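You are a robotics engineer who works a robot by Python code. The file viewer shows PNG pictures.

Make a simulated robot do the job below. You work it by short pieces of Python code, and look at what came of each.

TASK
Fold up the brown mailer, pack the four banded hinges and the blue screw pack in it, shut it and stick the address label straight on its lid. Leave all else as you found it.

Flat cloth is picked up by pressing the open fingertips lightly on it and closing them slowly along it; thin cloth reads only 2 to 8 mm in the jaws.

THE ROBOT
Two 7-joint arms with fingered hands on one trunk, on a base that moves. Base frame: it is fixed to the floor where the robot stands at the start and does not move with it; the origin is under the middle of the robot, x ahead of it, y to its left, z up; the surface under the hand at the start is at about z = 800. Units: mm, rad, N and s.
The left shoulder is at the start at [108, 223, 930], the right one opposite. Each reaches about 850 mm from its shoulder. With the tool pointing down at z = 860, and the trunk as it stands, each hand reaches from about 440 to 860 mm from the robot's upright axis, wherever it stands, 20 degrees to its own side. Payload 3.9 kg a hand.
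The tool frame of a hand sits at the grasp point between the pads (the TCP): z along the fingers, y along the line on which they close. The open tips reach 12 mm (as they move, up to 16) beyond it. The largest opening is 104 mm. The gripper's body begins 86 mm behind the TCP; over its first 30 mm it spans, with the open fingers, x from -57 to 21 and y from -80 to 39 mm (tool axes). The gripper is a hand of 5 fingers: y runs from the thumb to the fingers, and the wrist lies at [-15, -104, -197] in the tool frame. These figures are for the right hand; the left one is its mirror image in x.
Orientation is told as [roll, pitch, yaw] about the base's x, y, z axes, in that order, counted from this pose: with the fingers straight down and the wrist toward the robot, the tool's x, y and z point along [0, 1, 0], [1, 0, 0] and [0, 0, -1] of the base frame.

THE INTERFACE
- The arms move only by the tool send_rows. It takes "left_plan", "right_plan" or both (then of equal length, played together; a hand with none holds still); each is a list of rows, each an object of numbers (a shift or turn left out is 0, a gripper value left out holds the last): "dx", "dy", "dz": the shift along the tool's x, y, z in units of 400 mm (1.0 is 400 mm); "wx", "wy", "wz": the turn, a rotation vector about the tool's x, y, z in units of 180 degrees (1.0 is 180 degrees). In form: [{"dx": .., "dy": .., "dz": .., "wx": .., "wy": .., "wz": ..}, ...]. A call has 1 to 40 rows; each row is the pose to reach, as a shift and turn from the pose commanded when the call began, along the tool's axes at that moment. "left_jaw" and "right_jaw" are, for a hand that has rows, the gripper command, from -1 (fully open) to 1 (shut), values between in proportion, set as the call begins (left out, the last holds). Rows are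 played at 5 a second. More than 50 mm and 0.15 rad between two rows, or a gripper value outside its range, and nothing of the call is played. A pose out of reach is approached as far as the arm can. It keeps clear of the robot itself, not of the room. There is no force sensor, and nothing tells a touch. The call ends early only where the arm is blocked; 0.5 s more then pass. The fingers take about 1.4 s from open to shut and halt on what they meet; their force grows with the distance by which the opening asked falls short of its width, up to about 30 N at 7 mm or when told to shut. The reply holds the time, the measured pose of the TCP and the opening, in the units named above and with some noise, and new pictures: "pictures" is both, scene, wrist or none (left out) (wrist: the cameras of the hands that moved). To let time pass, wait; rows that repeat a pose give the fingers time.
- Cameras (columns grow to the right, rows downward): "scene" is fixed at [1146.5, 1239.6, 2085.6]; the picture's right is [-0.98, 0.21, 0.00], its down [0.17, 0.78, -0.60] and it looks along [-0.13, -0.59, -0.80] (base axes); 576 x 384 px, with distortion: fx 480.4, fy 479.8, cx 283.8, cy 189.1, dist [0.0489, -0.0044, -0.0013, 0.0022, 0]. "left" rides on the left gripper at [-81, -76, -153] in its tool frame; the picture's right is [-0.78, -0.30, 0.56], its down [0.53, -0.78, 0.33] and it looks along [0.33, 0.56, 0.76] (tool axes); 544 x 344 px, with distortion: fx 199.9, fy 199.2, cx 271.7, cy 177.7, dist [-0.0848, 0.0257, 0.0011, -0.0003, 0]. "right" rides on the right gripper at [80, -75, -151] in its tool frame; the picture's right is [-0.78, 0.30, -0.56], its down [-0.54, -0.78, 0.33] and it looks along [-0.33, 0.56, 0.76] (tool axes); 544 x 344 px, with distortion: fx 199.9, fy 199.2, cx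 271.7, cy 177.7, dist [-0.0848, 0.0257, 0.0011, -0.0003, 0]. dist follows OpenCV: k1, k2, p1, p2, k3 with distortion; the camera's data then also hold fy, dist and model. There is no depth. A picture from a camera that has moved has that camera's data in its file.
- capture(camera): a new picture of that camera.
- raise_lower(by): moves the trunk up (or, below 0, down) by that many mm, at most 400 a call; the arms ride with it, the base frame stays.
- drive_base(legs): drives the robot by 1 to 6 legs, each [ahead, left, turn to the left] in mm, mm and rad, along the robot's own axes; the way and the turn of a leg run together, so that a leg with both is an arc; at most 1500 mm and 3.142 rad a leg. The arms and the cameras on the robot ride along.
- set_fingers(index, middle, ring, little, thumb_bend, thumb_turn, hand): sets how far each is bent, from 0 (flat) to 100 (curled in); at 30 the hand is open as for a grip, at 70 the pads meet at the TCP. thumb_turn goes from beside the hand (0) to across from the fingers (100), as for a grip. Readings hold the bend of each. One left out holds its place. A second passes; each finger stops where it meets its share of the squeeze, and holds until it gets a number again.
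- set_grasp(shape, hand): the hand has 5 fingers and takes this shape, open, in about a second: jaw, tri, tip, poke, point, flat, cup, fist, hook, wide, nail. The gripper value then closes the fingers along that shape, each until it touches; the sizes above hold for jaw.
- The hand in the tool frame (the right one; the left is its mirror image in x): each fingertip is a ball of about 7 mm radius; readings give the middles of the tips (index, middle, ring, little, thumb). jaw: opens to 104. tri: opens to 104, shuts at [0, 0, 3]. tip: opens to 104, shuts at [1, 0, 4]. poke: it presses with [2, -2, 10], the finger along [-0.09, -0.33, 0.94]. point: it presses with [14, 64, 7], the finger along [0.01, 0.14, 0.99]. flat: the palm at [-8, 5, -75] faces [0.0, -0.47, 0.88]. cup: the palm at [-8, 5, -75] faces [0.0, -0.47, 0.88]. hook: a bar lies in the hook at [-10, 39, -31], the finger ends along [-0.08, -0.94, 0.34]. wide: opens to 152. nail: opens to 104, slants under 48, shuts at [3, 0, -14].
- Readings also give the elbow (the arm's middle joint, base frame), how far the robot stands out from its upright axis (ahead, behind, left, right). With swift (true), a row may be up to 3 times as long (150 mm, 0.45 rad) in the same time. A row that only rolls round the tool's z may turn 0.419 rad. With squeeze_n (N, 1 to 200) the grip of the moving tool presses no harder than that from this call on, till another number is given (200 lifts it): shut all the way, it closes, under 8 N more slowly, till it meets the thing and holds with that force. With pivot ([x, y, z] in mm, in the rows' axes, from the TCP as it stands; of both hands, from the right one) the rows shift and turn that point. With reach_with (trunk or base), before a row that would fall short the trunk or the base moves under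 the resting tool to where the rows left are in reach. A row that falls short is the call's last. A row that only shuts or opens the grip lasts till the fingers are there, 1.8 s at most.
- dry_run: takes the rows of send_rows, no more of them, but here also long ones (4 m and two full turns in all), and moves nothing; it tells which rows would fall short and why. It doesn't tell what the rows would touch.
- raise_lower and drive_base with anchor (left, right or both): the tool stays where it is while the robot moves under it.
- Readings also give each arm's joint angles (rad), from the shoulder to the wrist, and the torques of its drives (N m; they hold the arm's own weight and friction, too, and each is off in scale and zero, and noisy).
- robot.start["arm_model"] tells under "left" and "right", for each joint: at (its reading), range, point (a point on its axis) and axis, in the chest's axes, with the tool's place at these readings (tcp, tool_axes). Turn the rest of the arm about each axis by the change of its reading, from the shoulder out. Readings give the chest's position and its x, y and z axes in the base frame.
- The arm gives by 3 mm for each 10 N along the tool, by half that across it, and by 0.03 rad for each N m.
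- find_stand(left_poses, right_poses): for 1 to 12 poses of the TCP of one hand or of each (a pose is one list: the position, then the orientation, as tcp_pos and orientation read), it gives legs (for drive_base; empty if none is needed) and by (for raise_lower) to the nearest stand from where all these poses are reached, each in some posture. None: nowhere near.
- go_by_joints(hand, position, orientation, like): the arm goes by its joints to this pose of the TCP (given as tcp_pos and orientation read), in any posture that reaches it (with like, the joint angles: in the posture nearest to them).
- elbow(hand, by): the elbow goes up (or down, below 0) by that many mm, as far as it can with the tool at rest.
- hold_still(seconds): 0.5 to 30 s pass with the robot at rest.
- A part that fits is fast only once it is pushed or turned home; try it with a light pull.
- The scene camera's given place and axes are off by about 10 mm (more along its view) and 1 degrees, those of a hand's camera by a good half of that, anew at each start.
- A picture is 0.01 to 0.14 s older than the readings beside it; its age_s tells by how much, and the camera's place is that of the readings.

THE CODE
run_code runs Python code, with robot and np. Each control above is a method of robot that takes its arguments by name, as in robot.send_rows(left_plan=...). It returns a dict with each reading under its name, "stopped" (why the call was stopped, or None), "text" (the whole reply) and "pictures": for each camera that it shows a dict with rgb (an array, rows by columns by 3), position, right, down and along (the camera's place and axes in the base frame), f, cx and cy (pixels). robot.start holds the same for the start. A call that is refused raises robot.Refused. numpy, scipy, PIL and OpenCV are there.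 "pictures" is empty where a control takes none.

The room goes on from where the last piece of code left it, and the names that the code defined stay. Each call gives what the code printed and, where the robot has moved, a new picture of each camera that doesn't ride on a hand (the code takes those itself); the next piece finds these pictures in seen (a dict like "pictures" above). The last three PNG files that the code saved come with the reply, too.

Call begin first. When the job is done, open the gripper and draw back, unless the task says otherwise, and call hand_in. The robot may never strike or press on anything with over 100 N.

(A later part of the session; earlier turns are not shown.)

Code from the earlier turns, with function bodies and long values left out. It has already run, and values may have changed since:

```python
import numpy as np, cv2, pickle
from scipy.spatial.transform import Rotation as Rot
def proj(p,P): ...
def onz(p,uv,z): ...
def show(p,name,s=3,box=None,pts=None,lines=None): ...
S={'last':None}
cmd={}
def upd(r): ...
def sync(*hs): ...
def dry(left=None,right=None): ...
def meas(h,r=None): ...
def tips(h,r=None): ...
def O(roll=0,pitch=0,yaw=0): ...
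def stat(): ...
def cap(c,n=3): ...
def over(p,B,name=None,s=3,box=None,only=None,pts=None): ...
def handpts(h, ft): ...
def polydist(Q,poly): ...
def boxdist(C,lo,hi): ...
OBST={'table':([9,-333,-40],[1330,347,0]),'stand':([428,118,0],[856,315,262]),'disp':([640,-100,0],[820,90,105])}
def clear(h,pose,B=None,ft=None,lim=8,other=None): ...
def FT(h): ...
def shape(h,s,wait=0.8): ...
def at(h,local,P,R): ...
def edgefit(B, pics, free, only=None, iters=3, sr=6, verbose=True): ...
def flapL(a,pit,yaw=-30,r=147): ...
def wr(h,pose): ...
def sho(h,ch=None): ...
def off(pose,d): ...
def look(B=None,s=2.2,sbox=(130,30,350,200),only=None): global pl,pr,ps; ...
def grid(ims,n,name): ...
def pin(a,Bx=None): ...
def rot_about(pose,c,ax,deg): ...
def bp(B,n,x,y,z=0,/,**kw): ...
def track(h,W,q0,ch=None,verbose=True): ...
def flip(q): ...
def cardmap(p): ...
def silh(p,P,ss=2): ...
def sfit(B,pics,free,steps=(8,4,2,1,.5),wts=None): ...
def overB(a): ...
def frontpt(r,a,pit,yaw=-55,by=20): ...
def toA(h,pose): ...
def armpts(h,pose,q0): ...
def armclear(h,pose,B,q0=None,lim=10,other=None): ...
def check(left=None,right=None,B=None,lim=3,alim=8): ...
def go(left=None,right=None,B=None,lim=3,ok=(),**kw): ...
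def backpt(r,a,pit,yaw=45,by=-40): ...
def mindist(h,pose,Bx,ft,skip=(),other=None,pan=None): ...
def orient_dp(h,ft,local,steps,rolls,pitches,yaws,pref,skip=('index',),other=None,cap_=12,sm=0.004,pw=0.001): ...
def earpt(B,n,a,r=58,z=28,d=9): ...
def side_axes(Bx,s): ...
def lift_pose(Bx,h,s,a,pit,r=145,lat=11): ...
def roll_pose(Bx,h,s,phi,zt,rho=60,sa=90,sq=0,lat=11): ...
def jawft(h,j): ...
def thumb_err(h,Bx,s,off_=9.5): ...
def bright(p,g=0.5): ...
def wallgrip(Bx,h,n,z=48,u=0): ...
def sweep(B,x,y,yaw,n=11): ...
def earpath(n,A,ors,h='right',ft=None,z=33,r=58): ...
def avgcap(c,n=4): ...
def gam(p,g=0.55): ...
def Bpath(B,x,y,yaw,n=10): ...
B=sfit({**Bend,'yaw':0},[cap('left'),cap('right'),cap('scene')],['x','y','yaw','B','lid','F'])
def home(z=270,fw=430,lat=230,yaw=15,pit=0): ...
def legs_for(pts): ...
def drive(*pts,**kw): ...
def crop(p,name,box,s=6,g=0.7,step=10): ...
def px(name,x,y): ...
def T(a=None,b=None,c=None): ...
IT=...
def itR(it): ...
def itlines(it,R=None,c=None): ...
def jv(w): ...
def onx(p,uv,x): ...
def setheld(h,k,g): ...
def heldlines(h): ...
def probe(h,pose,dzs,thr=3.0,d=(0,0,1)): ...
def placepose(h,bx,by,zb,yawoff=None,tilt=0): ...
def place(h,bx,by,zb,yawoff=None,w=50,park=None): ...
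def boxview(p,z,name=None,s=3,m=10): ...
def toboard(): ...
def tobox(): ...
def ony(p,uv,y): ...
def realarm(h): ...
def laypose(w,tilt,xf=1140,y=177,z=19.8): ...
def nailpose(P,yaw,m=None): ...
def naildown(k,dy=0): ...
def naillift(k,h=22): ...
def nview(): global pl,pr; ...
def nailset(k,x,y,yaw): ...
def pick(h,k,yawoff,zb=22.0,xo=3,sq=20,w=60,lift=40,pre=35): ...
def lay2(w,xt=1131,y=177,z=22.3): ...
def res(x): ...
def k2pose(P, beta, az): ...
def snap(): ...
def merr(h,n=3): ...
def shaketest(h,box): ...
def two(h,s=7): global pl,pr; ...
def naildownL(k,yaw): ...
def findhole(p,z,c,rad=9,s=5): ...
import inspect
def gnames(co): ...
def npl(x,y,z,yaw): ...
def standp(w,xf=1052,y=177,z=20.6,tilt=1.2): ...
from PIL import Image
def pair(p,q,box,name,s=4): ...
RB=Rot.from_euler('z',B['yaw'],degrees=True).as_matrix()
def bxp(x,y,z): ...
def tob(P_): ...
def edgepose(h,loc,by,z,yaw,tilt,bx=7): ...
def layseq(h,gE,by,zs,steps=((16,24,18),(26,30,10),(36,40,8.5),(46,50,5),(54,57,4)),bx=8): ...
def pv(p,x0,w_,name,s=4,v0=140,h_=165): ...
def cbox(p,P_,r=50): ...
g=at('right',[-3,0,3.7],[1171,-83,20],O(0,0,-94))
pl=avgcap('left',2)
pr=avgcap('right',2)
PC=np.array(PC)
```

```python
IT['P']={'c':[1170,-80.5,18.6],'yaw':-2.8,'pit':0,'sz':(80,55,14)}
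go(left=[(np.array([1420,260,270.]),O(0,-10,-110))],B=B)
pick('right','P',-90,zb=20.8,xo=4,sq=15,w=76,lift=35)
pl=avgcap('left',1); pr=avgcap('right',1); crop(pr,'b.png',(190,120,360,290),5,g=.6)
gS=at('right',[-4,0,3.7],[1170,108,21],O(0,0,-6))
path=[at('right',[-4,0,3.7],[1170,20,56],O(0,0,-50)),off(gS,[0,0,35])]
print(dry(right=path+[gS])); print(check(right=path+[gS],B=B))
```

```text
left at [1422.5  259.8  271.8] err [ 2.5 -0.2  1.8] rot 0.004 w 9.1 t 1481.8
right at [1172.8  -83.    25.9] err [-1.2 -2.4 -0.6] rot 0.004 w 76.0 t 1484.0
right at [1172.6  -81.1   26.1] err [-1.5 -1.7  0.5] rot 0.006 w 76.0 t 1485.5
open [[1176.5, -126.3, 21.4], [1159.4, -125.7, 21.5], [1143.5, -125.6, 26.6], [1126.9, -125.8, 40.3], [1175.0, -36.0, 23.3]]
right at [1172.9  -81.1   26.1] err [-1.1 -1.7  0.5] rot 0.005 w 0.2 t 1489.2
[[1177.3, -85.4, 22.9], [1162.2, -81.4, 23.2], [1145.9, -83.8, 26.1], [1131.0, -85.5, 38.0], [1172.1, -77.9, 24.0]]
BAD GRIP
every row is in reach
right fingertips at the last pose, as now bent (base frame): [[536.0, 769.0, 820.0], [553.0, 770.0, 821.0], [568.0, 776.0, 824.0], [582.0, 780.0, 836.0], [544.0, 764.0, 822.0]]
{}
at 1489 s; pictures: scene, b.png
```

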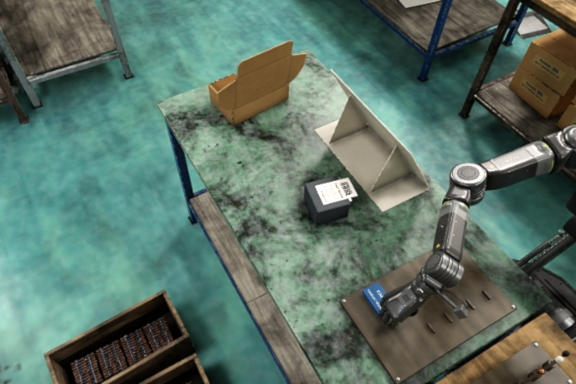

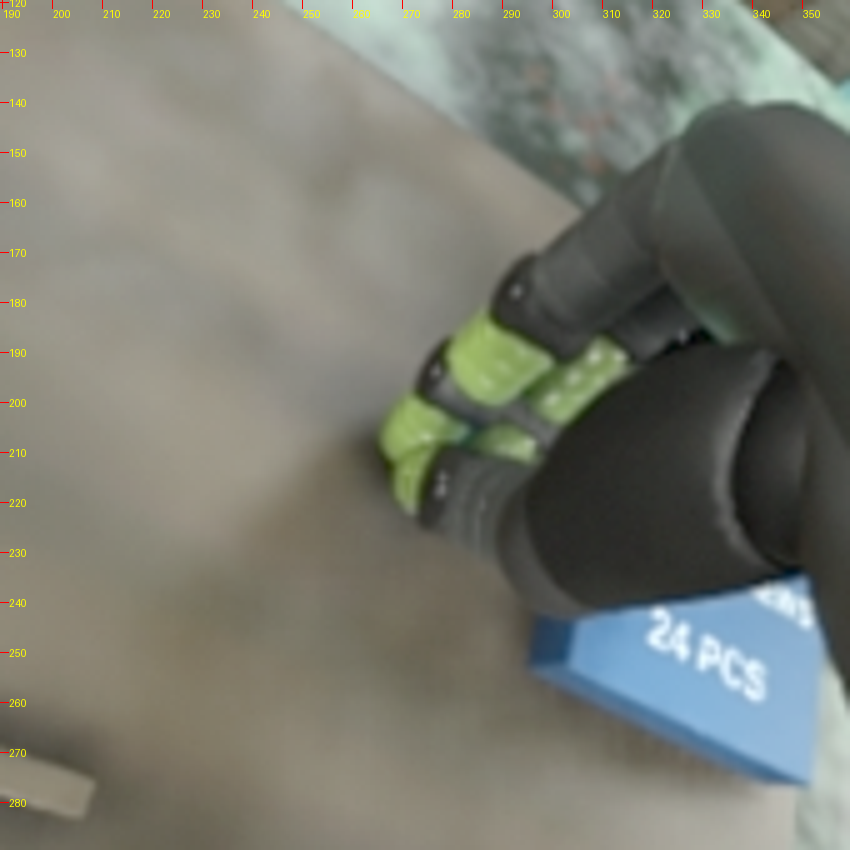

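```python
go(right=[off(cmd['right'],[0,0,30])],step=10); go(right=[(np.array([1090,-70,100.]),O(0,0,-93))],right_jaw=jv(80),left=[(np.array([1300,170,170.]),O(0,-15,-120))],B=B,hold=2); realarm('right')
pl=avgcap('left',2); pr=avgcap('right',2); ps=cap('scene')
crop(pl,'a.png',cbox(pl,(1085,-83,20),35),12,g=.6); crop(pr,'b.png',cbox(pr,(1085,-83,20),60),7,g=.6); crop(ps,'c.png',cbox(ps,(1085,-83,20),35),12,g=.6)
```

```text
right at [1174.4  -81.6   55.8] err [ 0.3 -2.1  0.2] rot 0.006 w 0.2 t 1490.2
left at [1301.2  169.5  169.2] err [ 1.2 -0.5 -0.8] rot 0.001 w 9.1 t 1493.1
right at [1088.3  -70.1  100.6] err [-1.7 -0.1  0.6] rot 0.006 w 81.8 t 1493.1
right elbow [919. 290. 241.] nearest stand2 36
at 1493 s; pictures: scene, a.png, b.png, c.png
```

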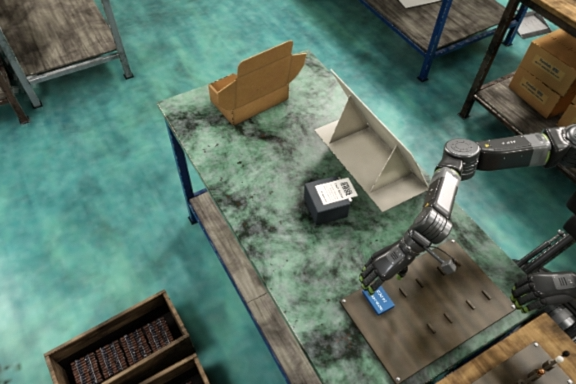

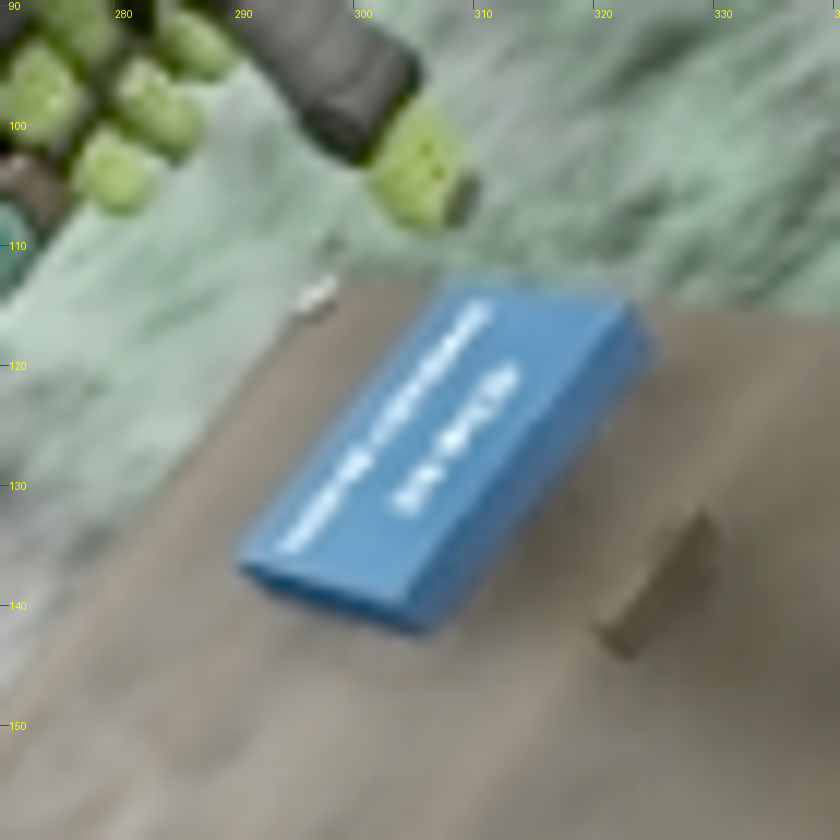

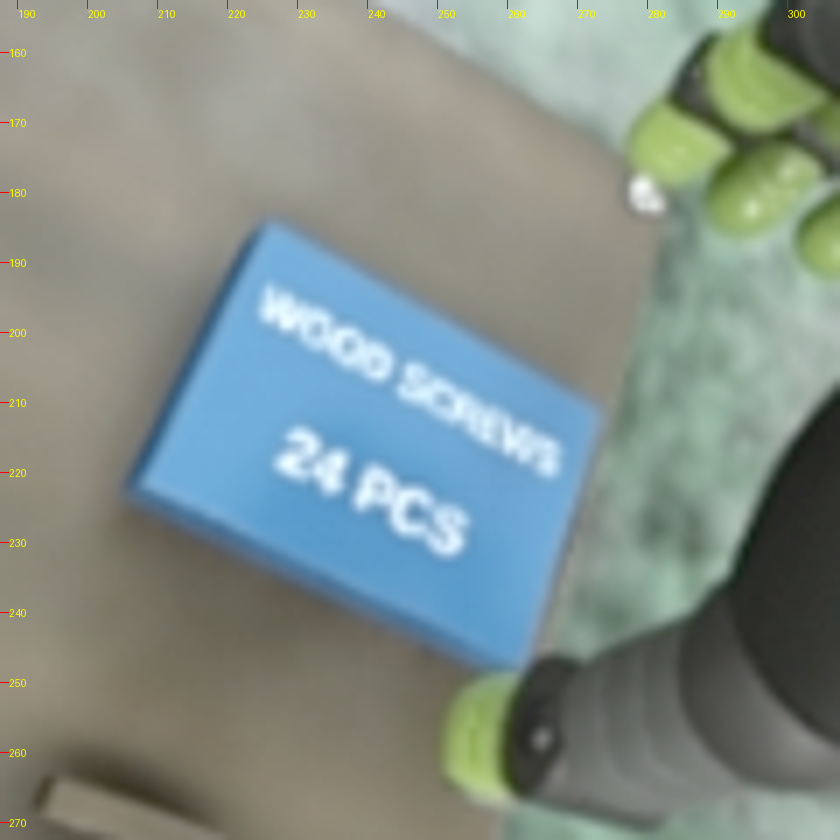

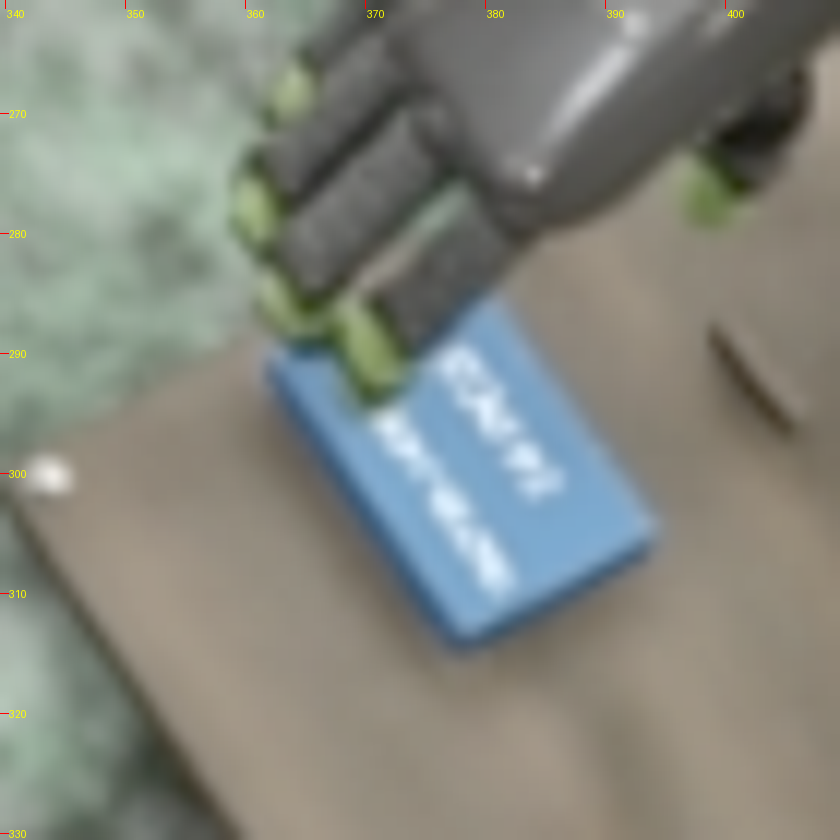

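```python
PC=[]
for a_,b_ in (((238,562),(268,217)),((400,600),(139,484)),((632,292),(523,675)),((450,275),(605,410))):
    X_,s_=T(a_,b_); PC.append(X_); print(s_)
PC=np.array(PC); cP=PC[:4].mean(0); yP=np.degrees(np.arctan2(*(PC[0]+PC[1]-PC[2]-PC[3])[[1,0]])); print(cP,yP)
drive((1315,642),anchor='both')
RP_=Rot.from_euler('z',yP,degrees=True).as_matrix()@O(0,-1.2,-90)
g=at('right',[-3,0,3.5],[cP[0],cP[1]-1,19.8],RP_)
go(right=[off(g,[0,0,25]),off(g,[0,0,12])],right_jaw=jv(70),step=10,hold=1); e=merr('right'); g=off(g,-0.8*e*[1,1,0]); realarm('right')
probe('right',g,[5,3,1.5,0,-1],thr=2.0)
two('right')
```

```text
[1129.5 -104.8   23.2] [0.9 0.9]
[1130.7  -48.7   24.8] [1.3 1.3]
[1051.6  -45.4   27. ] [0.9 0.9]
[1050.2 -101.6   26.8] [0.8 0.8]
[1090.50045719  -75.10142057   25.46039428] -2.3640314450814737
drive None [1314.221  641.926   -1.565] t 1495.0 []
right at [1093.8  -77.    35.3] err [ 0.3 -0.8  0. ] rot 0.006 w 68.7 t 1497.0
right elbow [942. 301. 209.] nearest stand2 54
3 [1094.3  -76.2   24.3] [-0.2  0.2  0.8] [[1098.8, -119.0, 20.9], [1081.0, -117.4, 20.9], [1096.6, -33.4, 20.9]]
1.5 [1092.9  -75.2   23.9] [ 0.  -1.3 -0.3] [[1097.6, -117.9, 20.5], [1079.7, -116.4, 20.4], [1095.2, -32.3, 20.5]]
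0 [1093.   -75.3   23.8] [-0.3 -2.2  1.6] [[1097.6, -118.0, 20.4], [1079.8, -116.6, 20.3], [1095.2, -32.4, 20.4]]
-1 [1093.   -75.5   23.6] [-0.7 -2.6  1.6] [[1097.6, -118.2, 20.2], [1079.7, -116.7, 20.1], [1095.3, -32.7, 20.2]]
at 1501 s; pictures: scene, a.png, b.png
```

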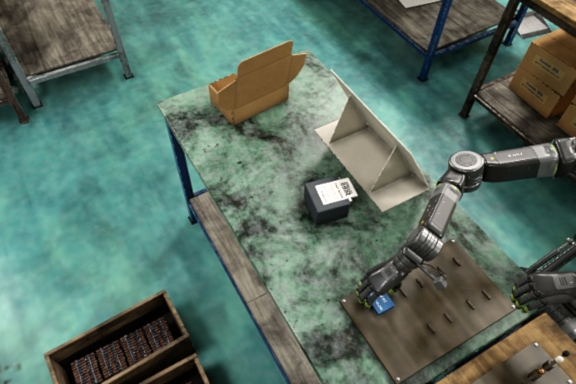

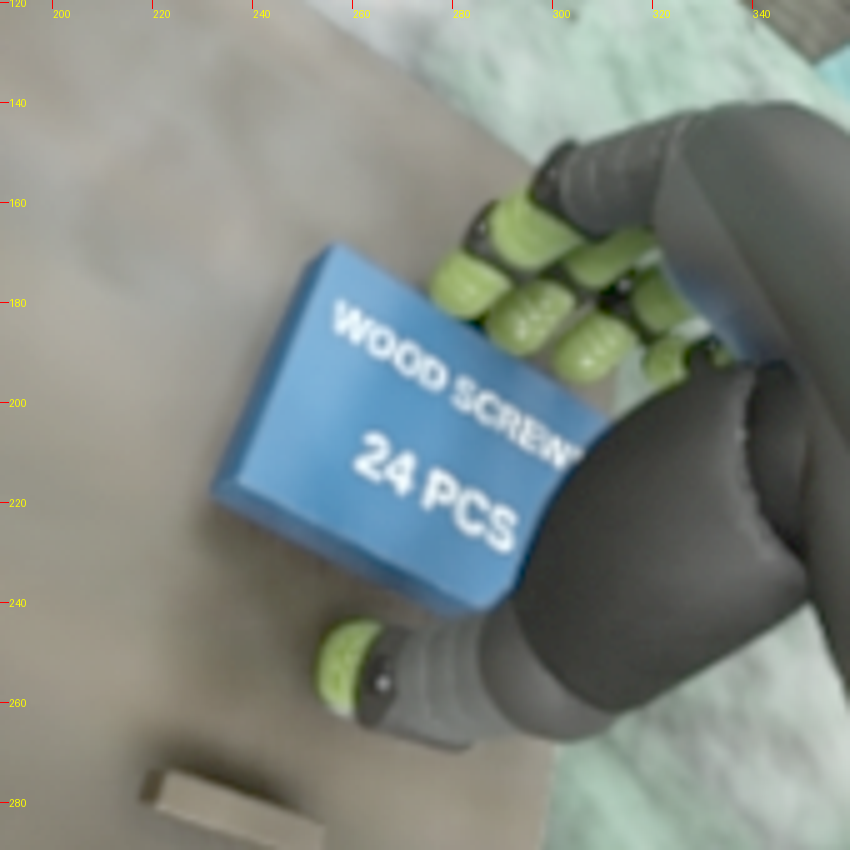

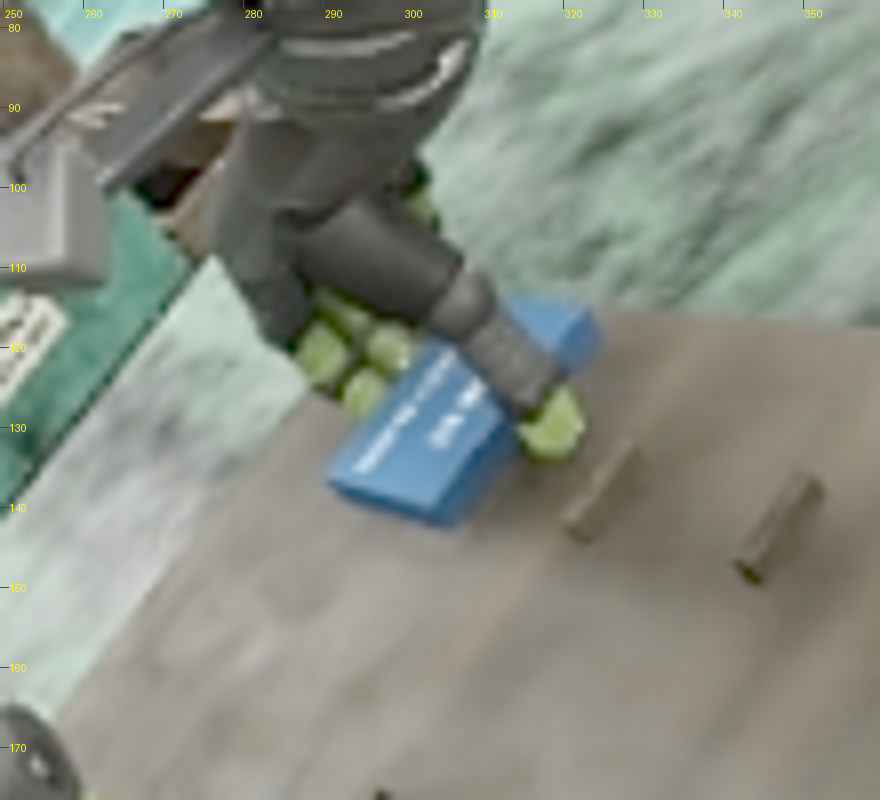

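```python
go(right=off(g,[0,0,1.5]),step=2,quiet=True)
def strip(ims,name,box,s=3,g=.6,cols=3):
    L_=[show(gam(p_,g),None,s,box) for p_ in ims]; w_,h_=L_[0].size; n_=len(L_); I=Image.new('RGB',(w_*min(cols,n_),h_*(-(-n_//cols))))
    for i_,q_ in enumerate(L_): I.paste(q_,((i_%cols)*w_,(i_//cols)*h_))
    I.save(name)
seq=[]
for w_ in (60,56,52):
    go(right=(None,None),right_jaw=jv(w_),squeeze_n=5,hold=1); print(w_,tips('right').round(1).tolist()); seq.append(cap('right',1))
strip(seq,'a.png',(210,140,350,270))
```

```text
right at [1094.9  -77.4   23.7] err [ 1.6 -1.9 -1.1] rot 0.008 w 59.0 t 1502.8
60 [[1099.0, -115.1, 20.4], [1082.5, -114.0, 20.3], [1064.2, -114.6, 24.7], [1049.9, -114.3, 35.7], [1096.4, -40.3, 20.1]]
right at [1094.7  -77.5   23.8] err [ 1.5 -2.1 -1. ] rot 0.01 w 55.0 t 1503.7
56 [[1098.9, -113.1, 20.5], [1080.4, -111.4, 19.7], [1065.4, -112.3, 24.1], [1050.4, -112.3, 36.5], [1096.7, -42.6, 20.2]]
right at [1094.6  -77.2   24.1] err [ 1.4 -1.7 -0.7] rot 0.01 w 51.2 t 1504.8
52 [[1098.6, -110.6, 20.6], [1082.3, -109.6, 20.6], [1064.6, -110.1, 24.6], [1050.7, -104.7, 36.7], [1096.5, -43.6, 20.7]]
at 1505 s; pictures: scene, a.png
```

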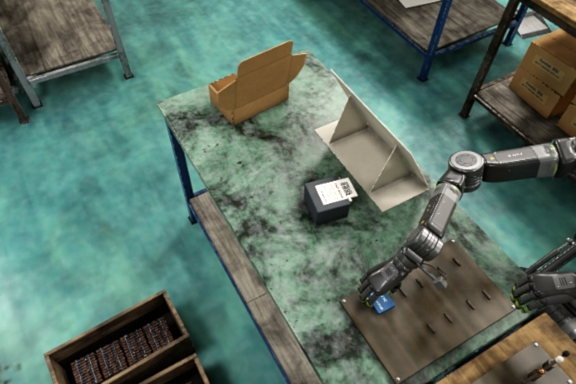

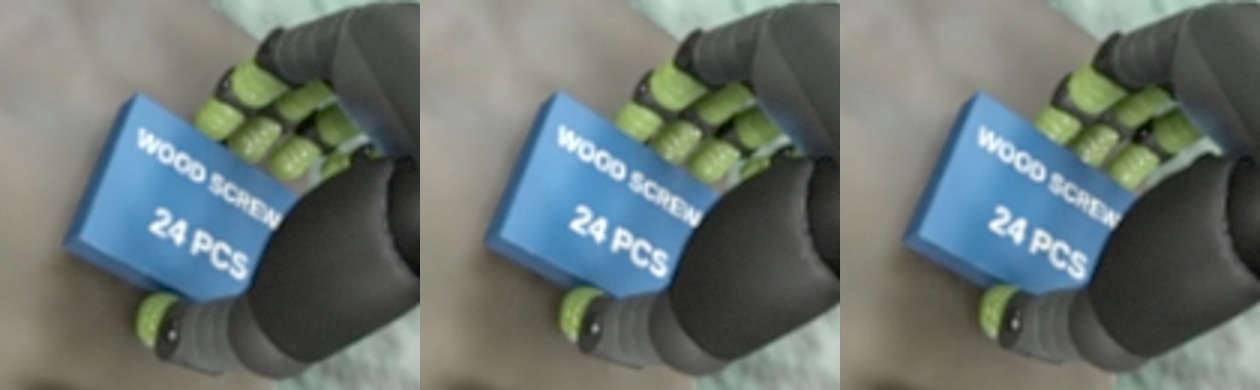

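```python
seq=[]
go(right=(None,None),right_jaw=jv(48),squeeze_n=5,hold=1); print(tips('right').round(1).tolist()); seq.append(cap('right',1))
go(right=off(g,[0,0,13]),step=4,hold=1); print(tips('right').round(1).tolist()); seq.append(cap('right',1))
go(right=(None,None),hold=8); print(tips('right').round(1).tolist()); seq.append(cap('right',1))
strip(seq,'a.png',(210,140,350,270)); pl=cap('left'); crop(pl,'b.png',cbox(pl,(1085,-83,30),35),10,g=.6)
```

```text
right at [1095.   -76.9   23.8] err [ 1.8 -1.4 -1. ] rot 0.009 w 50.9 t 1505.6
[[1099.0, -110.3, 20.3], [1082.8, -109.3, 20.3], [1065.0, -109.8, 24.3], [1051.4, -104.1, 36.3], [1096.9, -43.3, 20.4]]
right at [1092.8  -76.8   35.4] err [-0.4 -1.3 -0.9] rot 0.007 w 50.5 t 1506.5
[[1096.9, -110.1, 32.0], [1080.6, -109.2, 32.0], [1062.9, -109.7, 36.0], [1049.2, -103.9, 48.0], [1094.1, -43.5, 31.6]]
right at [1092.7  -76.8   35.4] err [-0.5 -1.3 -0.9] rot 0.008 w 50.5 t 1508.4
[[1096.8, -110.2, 31.9], [1080.5, -109.2, 31.9], [1062.7, -109.7, 35.9], [1049.1, -104.0, 48.0], [1094.0, -43.6, 31.7]]
at 1508 s; pictures: scene, a.png, b.png
```

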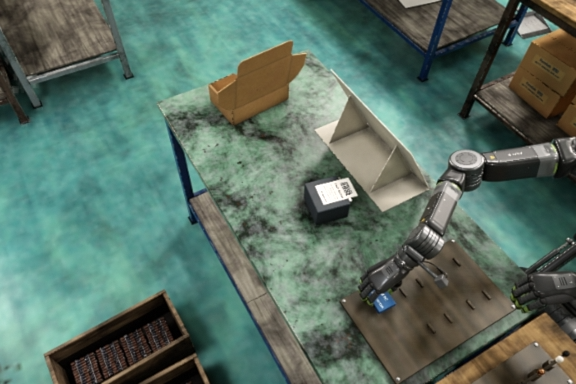

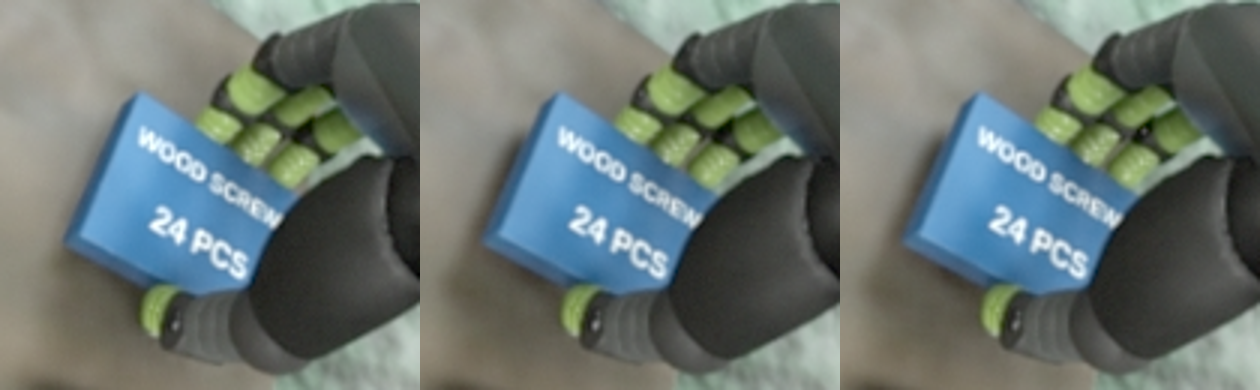

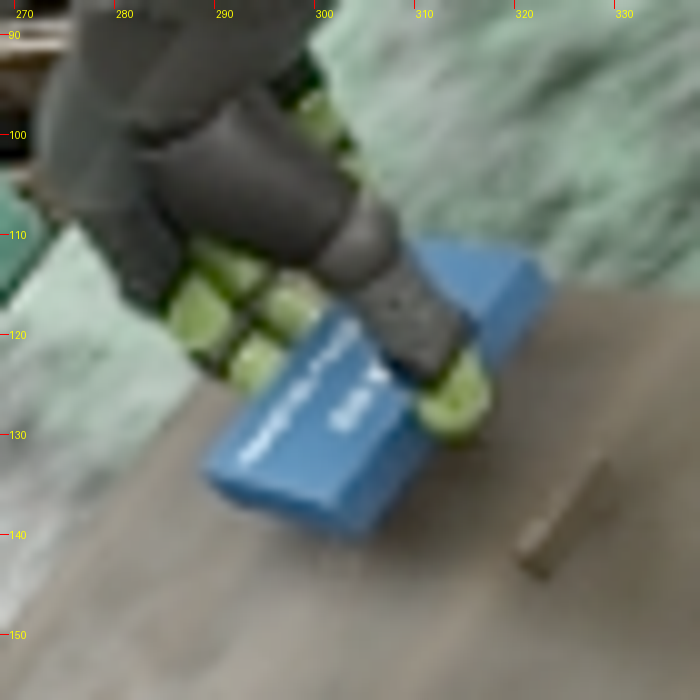

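```python
refP=seq[-1]; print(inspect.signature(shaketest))
go(right=[off(cmd['right'],[0,0,20]),(np.array([1172,90,56.]),cmd['right'][1])],left=[(np.array([1360,230,220.]),O(0,-12,-115)),(np.array([1420,280,280.]),O(0,-10,-110))],step=12,B=B); realarm('right')
seq=[refP,cap('right',1)]
g0_=cmd['right']
for i_ in range(3): go(right=[off(g0_,[0,30,10]),off(g0_,[0,-30,0]),off(g0_,[25,0,15]),off(g0_,[-25,0,0]),g0_],step=30,quiet=True)
upd(robot.hold_still(seconds=25)); seq.append(cap('right',1)); print(tips('right').round(1).tolist(),S['last']['right_width'])
strip(seq,'a.png',(210,140,350,270))
```

```text
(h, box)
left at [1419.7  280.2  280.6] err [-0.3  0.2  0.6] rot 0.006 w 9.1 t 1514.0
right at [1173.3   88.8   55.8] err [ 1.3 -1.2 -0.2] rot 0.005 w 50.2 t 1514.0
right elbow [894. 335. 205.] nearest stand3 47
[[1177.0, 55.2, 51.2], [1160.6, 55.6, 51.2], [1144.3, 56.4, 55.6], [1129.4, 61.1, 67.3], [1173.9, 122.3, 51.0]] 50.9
at 1547 s; pictures: scene, a.png
```

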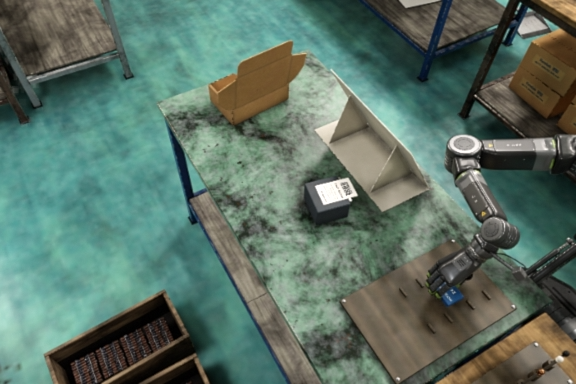

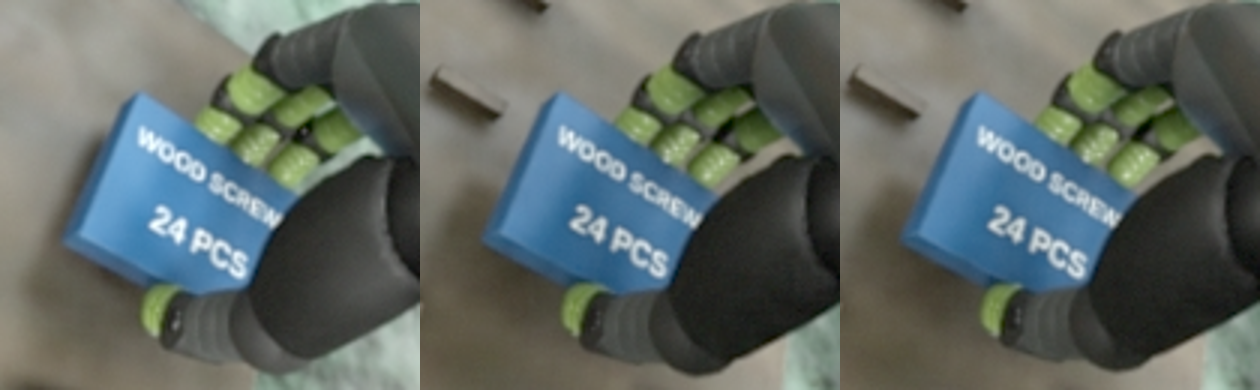

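```python
upd(robot.raise_lower(by=110)); sync(); realarm('right')
drive((1314,790))
H=home(); print(dry(left=[H['left']],right=[H['right']])); go(left=H['left'],right=H['right'],B=B,step=15,rs=0.06)
seq=[refP,cap('right',1)]; stat()
drive((1150,810),(400,810),(-100,810)); seq.append(cap('right',1)); strip(seq,'a.png',(210,140,350,270)); print(S['last']['right_width'])
```

```text
right elbow [939. 369. 240.] nearest stand2 106
drive None [1315.519  791.628   -1.565] t 1550.7 []
every row is in reach
left fingertips at the last pose, as now bent (base frame): [[201.0, 1046.0, 1066.0], [200.0, 1063.0, 1066.0], [201.0, 1080.0, 1069.0], [202.0, 1095.0, 1082.0], [176.0, 1051.0, 1067.0]]
right fingertips at the last pose, as now bent (base frame): [[352.0, 637.0, 1065.0], [361.0, 623.0, 1065.0], [371.0, 609.0, 1069.0], [375.0, 595.0, 1081.0], [300.0, 596.0, 1066.0]]
left at [1546.8  365.1  269.5] err [-1.3  2.1 -0.5] rot 0.004 w 9.1 t 1554.1
right at [1088.1  360.7  270.1] err [0.  0.4 0.1] rot 0.002 w 50.6 t 1554.1
left [1546.8  365.1  269.5] [  -0.1   -0.2 -104.7] jaw 9.1 [66.0, 66.0, 66.0, 66.0, 66.0, 100.0] q [1.396, 1.108, -1.004, 2.192, 1.26, -1.468, 0.759] elbow [1826.  613.  360.]
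right [1088.1  360.7  270.1] [ -0.1  -0.1 -74.7] jaw 50.6 [50.0, 50.0, 50.0, 54.0, 52.0, 100.0] q [1.045, 0.939, -0.545, 2.187, 1.147, -1.716, 0.649] elbow [838. 588. 288.]
robot [1315.49   791.533   -1.565] chest [1317.  809.  382.] tilt 0.0 [-296.0, 95.0] t 1554.1
drive None [-103.84   803.927   -1.558] t 1562.3 []
50.8
at 1562 s; pictures: scene, a.png
```

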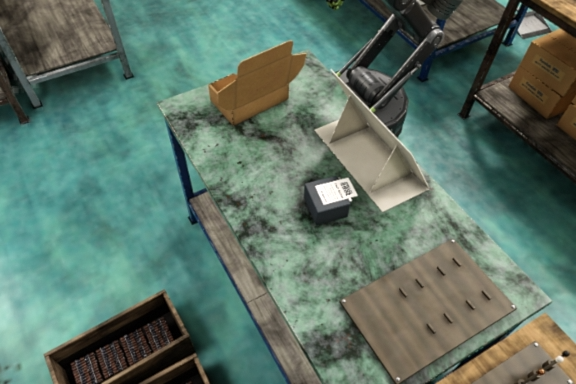

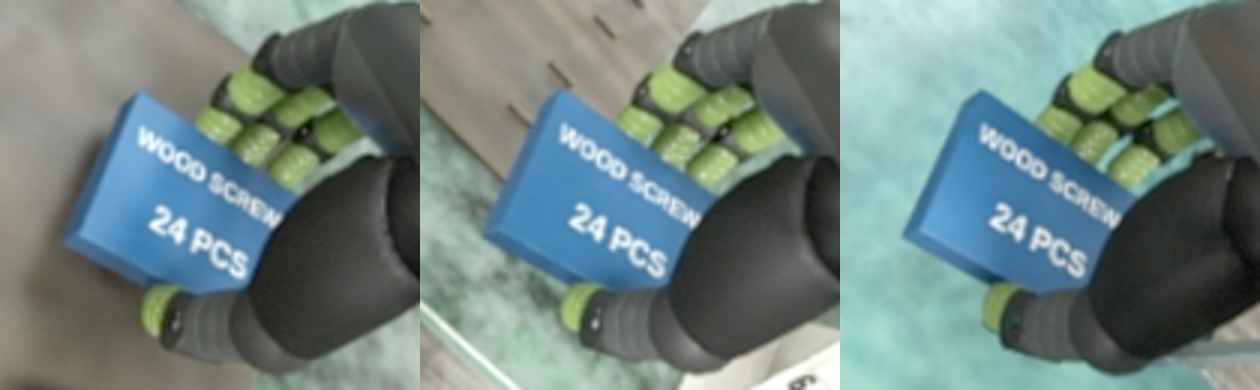

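```python
drive((-440,810),(-440,470),(0,),(-440,-50)); drive((-340,-55),(6,)); print(S['last']['right_width'])
pl=avgcap('left',2); pr=avgcap('right',2)
over(gam(pl,.6),B,'a.png',2); over(gam(pr,.6),B,'b.png',2); stat()
```

```text
drive None [-436.347  -47.645    0.001] t 1573.3 []
drive None [-342.565  -49.021    0.106] t 1575.3 []
50.2
left [ 55.7 215.4 270.3] [-0.2 -0.1 -9.2] jaw 9.1 [66.0, 66.0, 66.0, 66.0, 66.0, 100.0] q [1.398, 1.107, -1.004, 2.19, 1.262, -1.47, 0.759] elbow [-220.  473.  355.]
right [ 102.9 -240.7  269.6] [ 0.1 -0.1 20.8] jaw 50.2 [50.0, 50.0, 50.0, 54.0, 51.0, 100.0] q [1.045, 0.941, -0.543, 2.187, 1.147, -1.716, 0.649] elbow [ -95. -513.  288.]
robot [-342.565  -49.021    0.106] chest [-364.  -55.  381.] tilt 0.034 [-296.0, 95.0] t 1575.3
at 1575 s; pictures: scene, a.png, b.png
```

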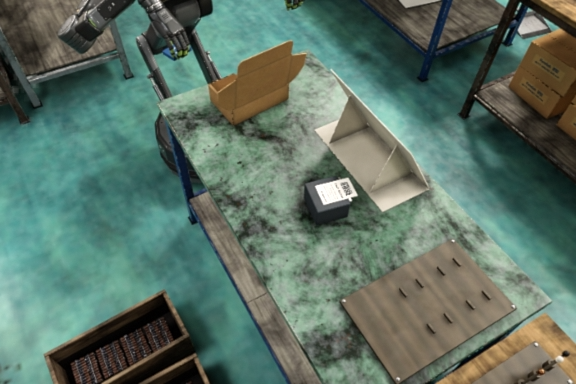

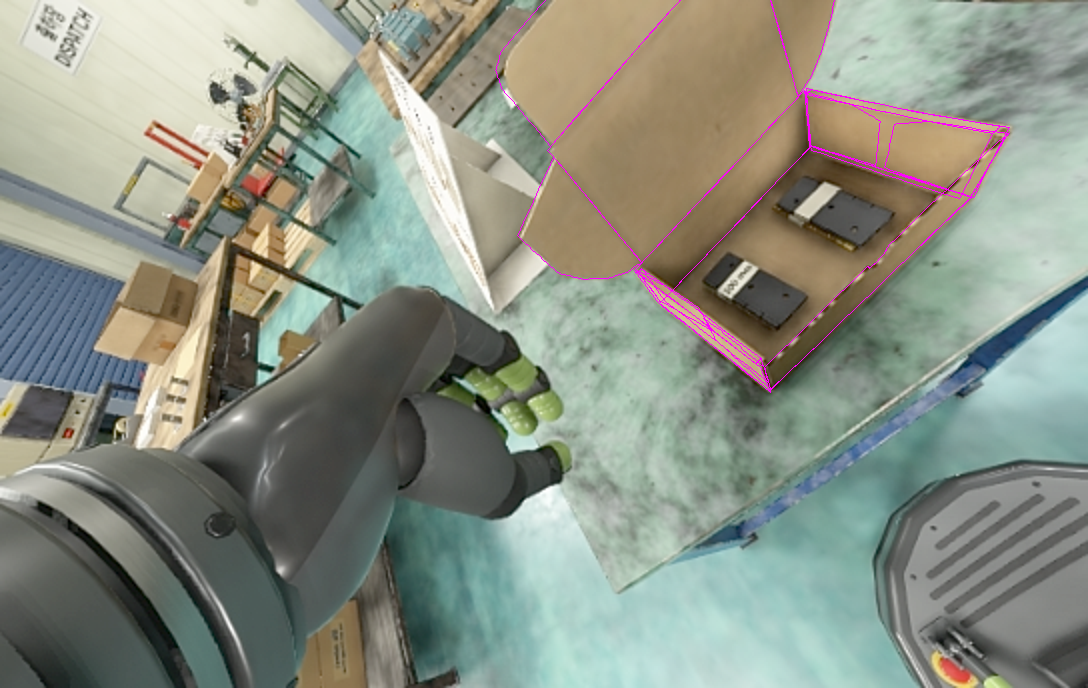

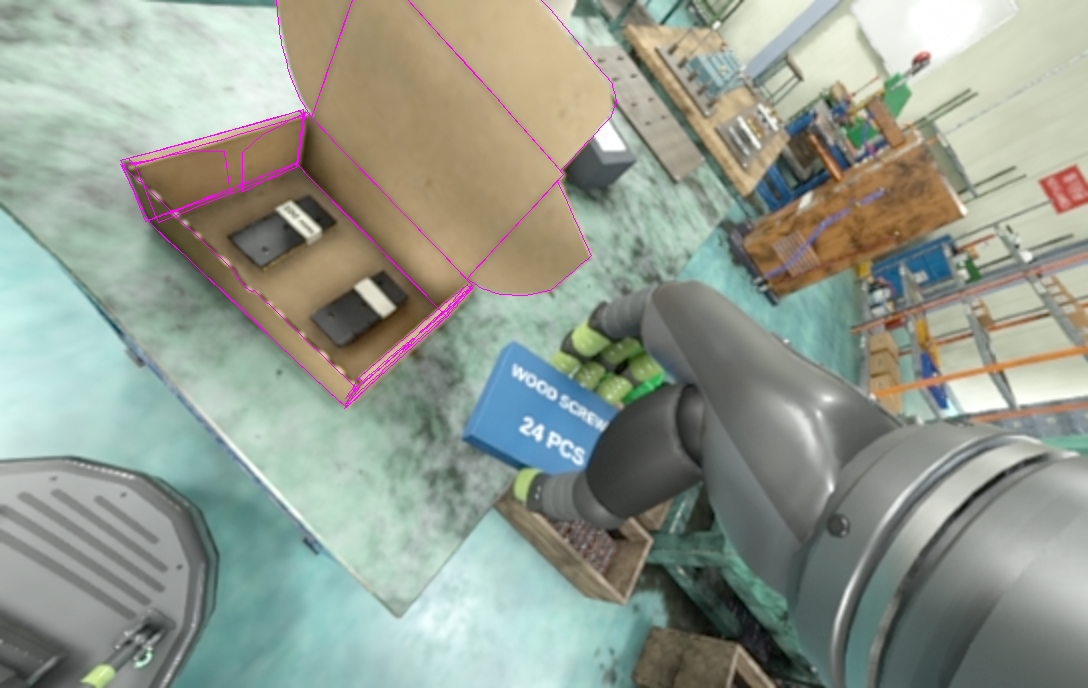

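```python
gP=at('right',[-3,0,3.5],bxp(7,-2,27),RB@O(0,-1.2,90))
path=[(bxp(-40,-80,200),RB@O(0,0,55)),off(gP,[-5,0,120]),off(gP,[0,0,60]),off(gP,[0,0,18])]
print(dry(right=path)); print(check(right=path,B=B))
go(right=path,B=B,step=15,rs=0.06,hold=1,ok=('eB','eF')); realarm('right')
pl=avgcap('left',2); pr=avgcap('right',2)
u,v=proj(pl,meas('right')[0]); u=int(u);v=int(v); crop(pl,'a.png',(u-55,v-45,u+55,v+55),8,g=.5); crop(pr,'b.png',(174,130,344,300),5,g=.5)
```

```text
every row is in reach
right fingertips at the last pose, as now bent (base frame): [[931.0, -163.0, 845.0], [924.0, -148.0, 845.0], [917.0, -133.0, 849.0], [915.0, -118.0, 861.0], [989.0, -132.0, 845.0]]
{}
right at [176.2 -18.6  49.4] err [ 1.5 -0.2  0.9] rot 0.006 w 50.2 t 1582.6
right elbow [ -29. -319.  207.] nearest table 160
at 1583 s; pictures: scene, a.png, b.png
```

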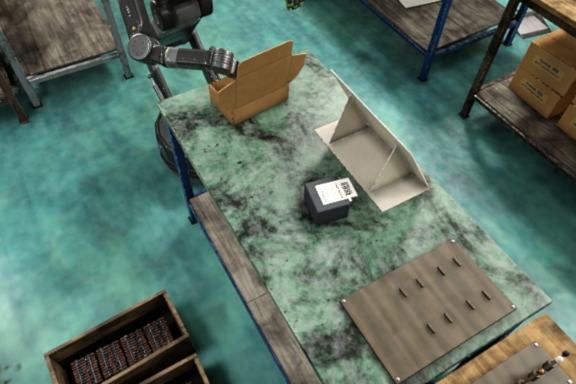

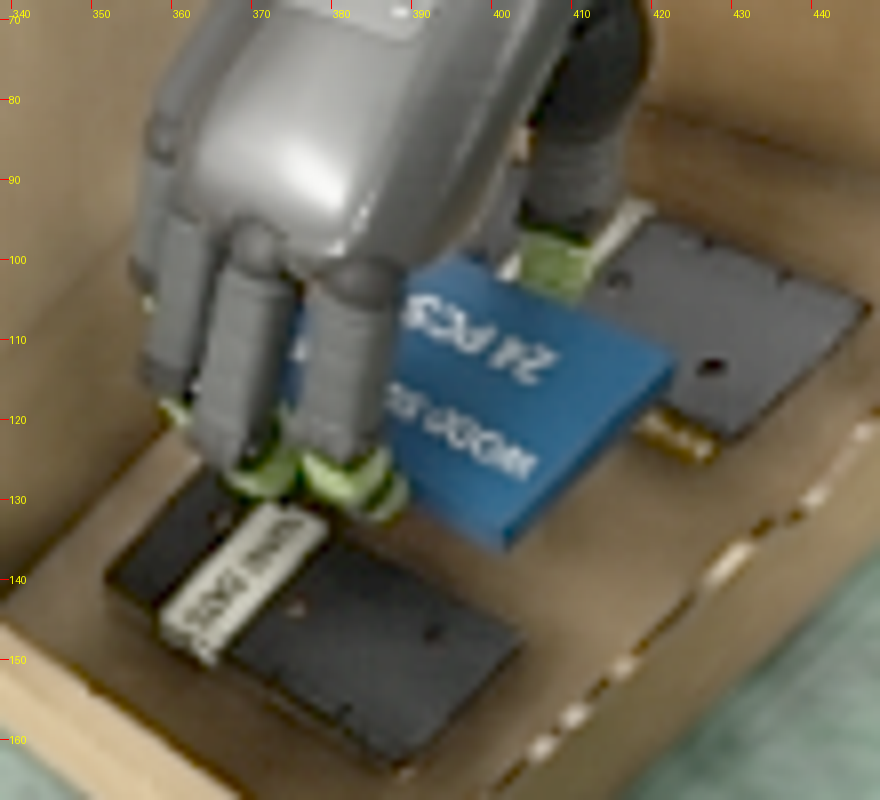

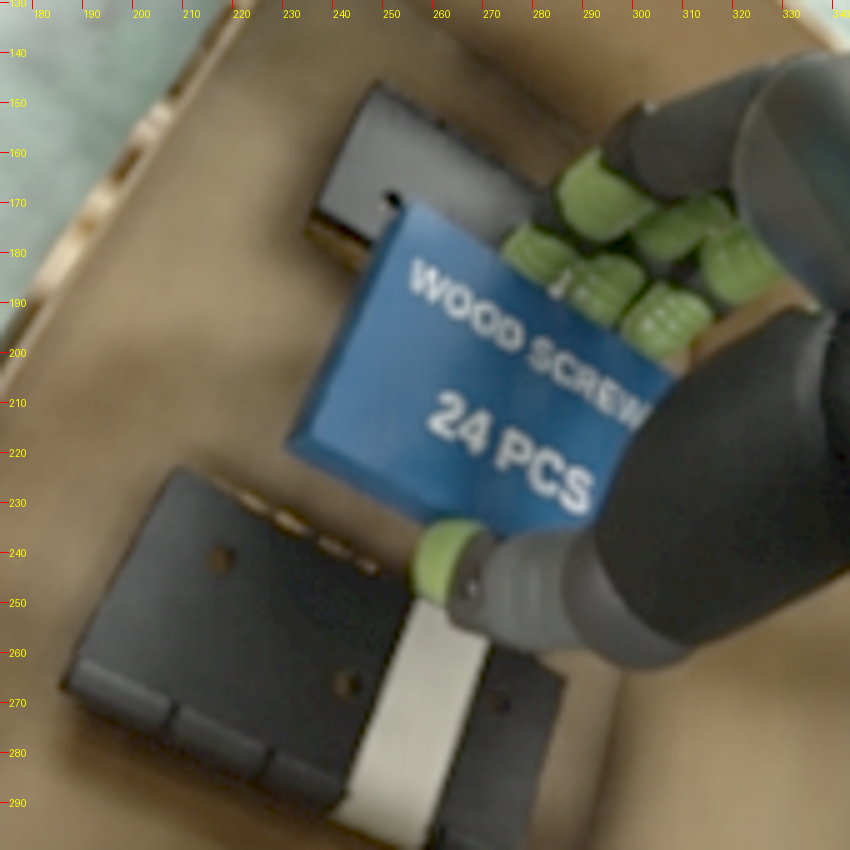

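```python
for n_,a_,b_ in (('packL',(503,528),(410,200)),('packR',(678,355),(311,440)),('stackL',(525,636),(313,207)),('stackR',(730,440),(178,467)),('stackLo',(398,763),(378,83)),('stackRo',(871,305),(66,678))):
    X_,s_=T(a_,b_); print(n_,s_, tob(X_).round(1))
for n_,b_,z_ in (('Rback',(565,680),16),('brassR',(375,568),10),('brassR',(245,497),10),('brassL',(305,232),4),('packfar',(676,372),50)): print(n_,tob(onz(pr,px('b.png',*b_),z_)[0]).round(1))
print([tob(q_).round(1).tolist() for q_ in tips('right')])
```

```text
packL [135.    4.8  48.3] [0.5 0.5] [-33.1  25.1  48.3]
packR [141.4 -50.   47.3] [1.3 1.3] [-32.4 -30.1  47.3]
stackL [124.   10.5  15.5] [0.4 0.4] [-43.4  31.9  15.5]
stackR [130.6 -56.2  13.4] [0.7 0.7] [-43.8 -35.1  13.4]
stackLo [119.7  53.1  14.9] [0.6 0.6] [-43.3  74.8  14.9]
stackRo [133.4 -98.6  16. ] [0.7 0.7] [-45.4 -77.5  16. ]
Rback [ 56.8 -39.   16. ]
brassR [  5.7 -33.8  10. ]
brassR [-27.3 -33.   10. ]
brassL [-39.6  32.2   4. ]
packfar [42.1 25.6 50. ]
[[-0.2, 30.8, 46.1], [16.8, 30.7, 46.6], [33.0, 31.8, 50.3], [47.8, 26.8, 61.8], [5.7, -36.1, 45.8]]
at 1583 s; pictures: none, as the robot has not moved
```

```python
gP=off(gP,RB@[0,1.8,0])
dz=probe('right',gP,[8,4,1,-1,-2.5,-4,-5.5],thr=1.5)
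go(right=off(gP,[0,0,dz+2.2]),step=2,quiet=True); print([tob(q_).round(1).tolist() for q_ in tips('right')])
for w_ in (54,58,64): go(right=(None,None),right_jaw=jv(w_),hold=1,quiet=True)
g_=cmd['right']; go(right=[off(g_,[0,0,25]),off(g_,[-5,0,130])],step=12,B=B,ok=('eB','eF'))
H=home(); go(right=[(bxp(-40,-80,200),RB@O(0,0,55)),H['right']],B=B,step=25,rs=0.1,hold=1)
pl=avgcap('left',2); pr=avgcap('right',2)
crop(pl,'a.png',(320,40,520,200),5,g=.5); crop(pr,'b.png',(50,50,250,210),5,g=.5)
```

```text
4 [176.3 -16.9  35. ] [ 0.6  1.6 -0.9] [[167.2, 15.5, 31.7], [184.1, 17.2, 32.2], [180.0, -50.5, 31.4]]
1 [176.7 -18.6  31.1] [0.1 0.1 0.8] [[167.6, 13.8, 27.8], [184.5, 15.5, 28.3], [180.4, -52.1, 27.5]]
-1 [176.3 -18.2  31. ] [0.9 1.3 0.6] [[167.3, 14.2, 27.7], [184.2, 15.9, 28.2], [180.0, -51.7, 27.3]]
-2.5 [176.1 -16.   31.4] [0.  0.2 4.8] [[167.0, 16.3, 28.0], [183.9, 18.0, 28.5], [180.0, -49.6, 27.8]]
[[0.1, 33.0, 27.9], [17.1, 32.9, 28.5], [33.2, 34.1, 32.3], [48.0, 29.1, 44.0], [6.1, -33.9, 27.9]]
right at [170.4 -15.9 160.8] err [0.9 0.7 0.6] rot 0.004 w 63.8 t 1592.8
right at [ 109.7 -232.3  269.7] err [ 0.4 -0.2 -0.3] rot 0.004 w 63.8 t 1596.6
at 1597 s; pictures: scene, a.png, b.png
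```

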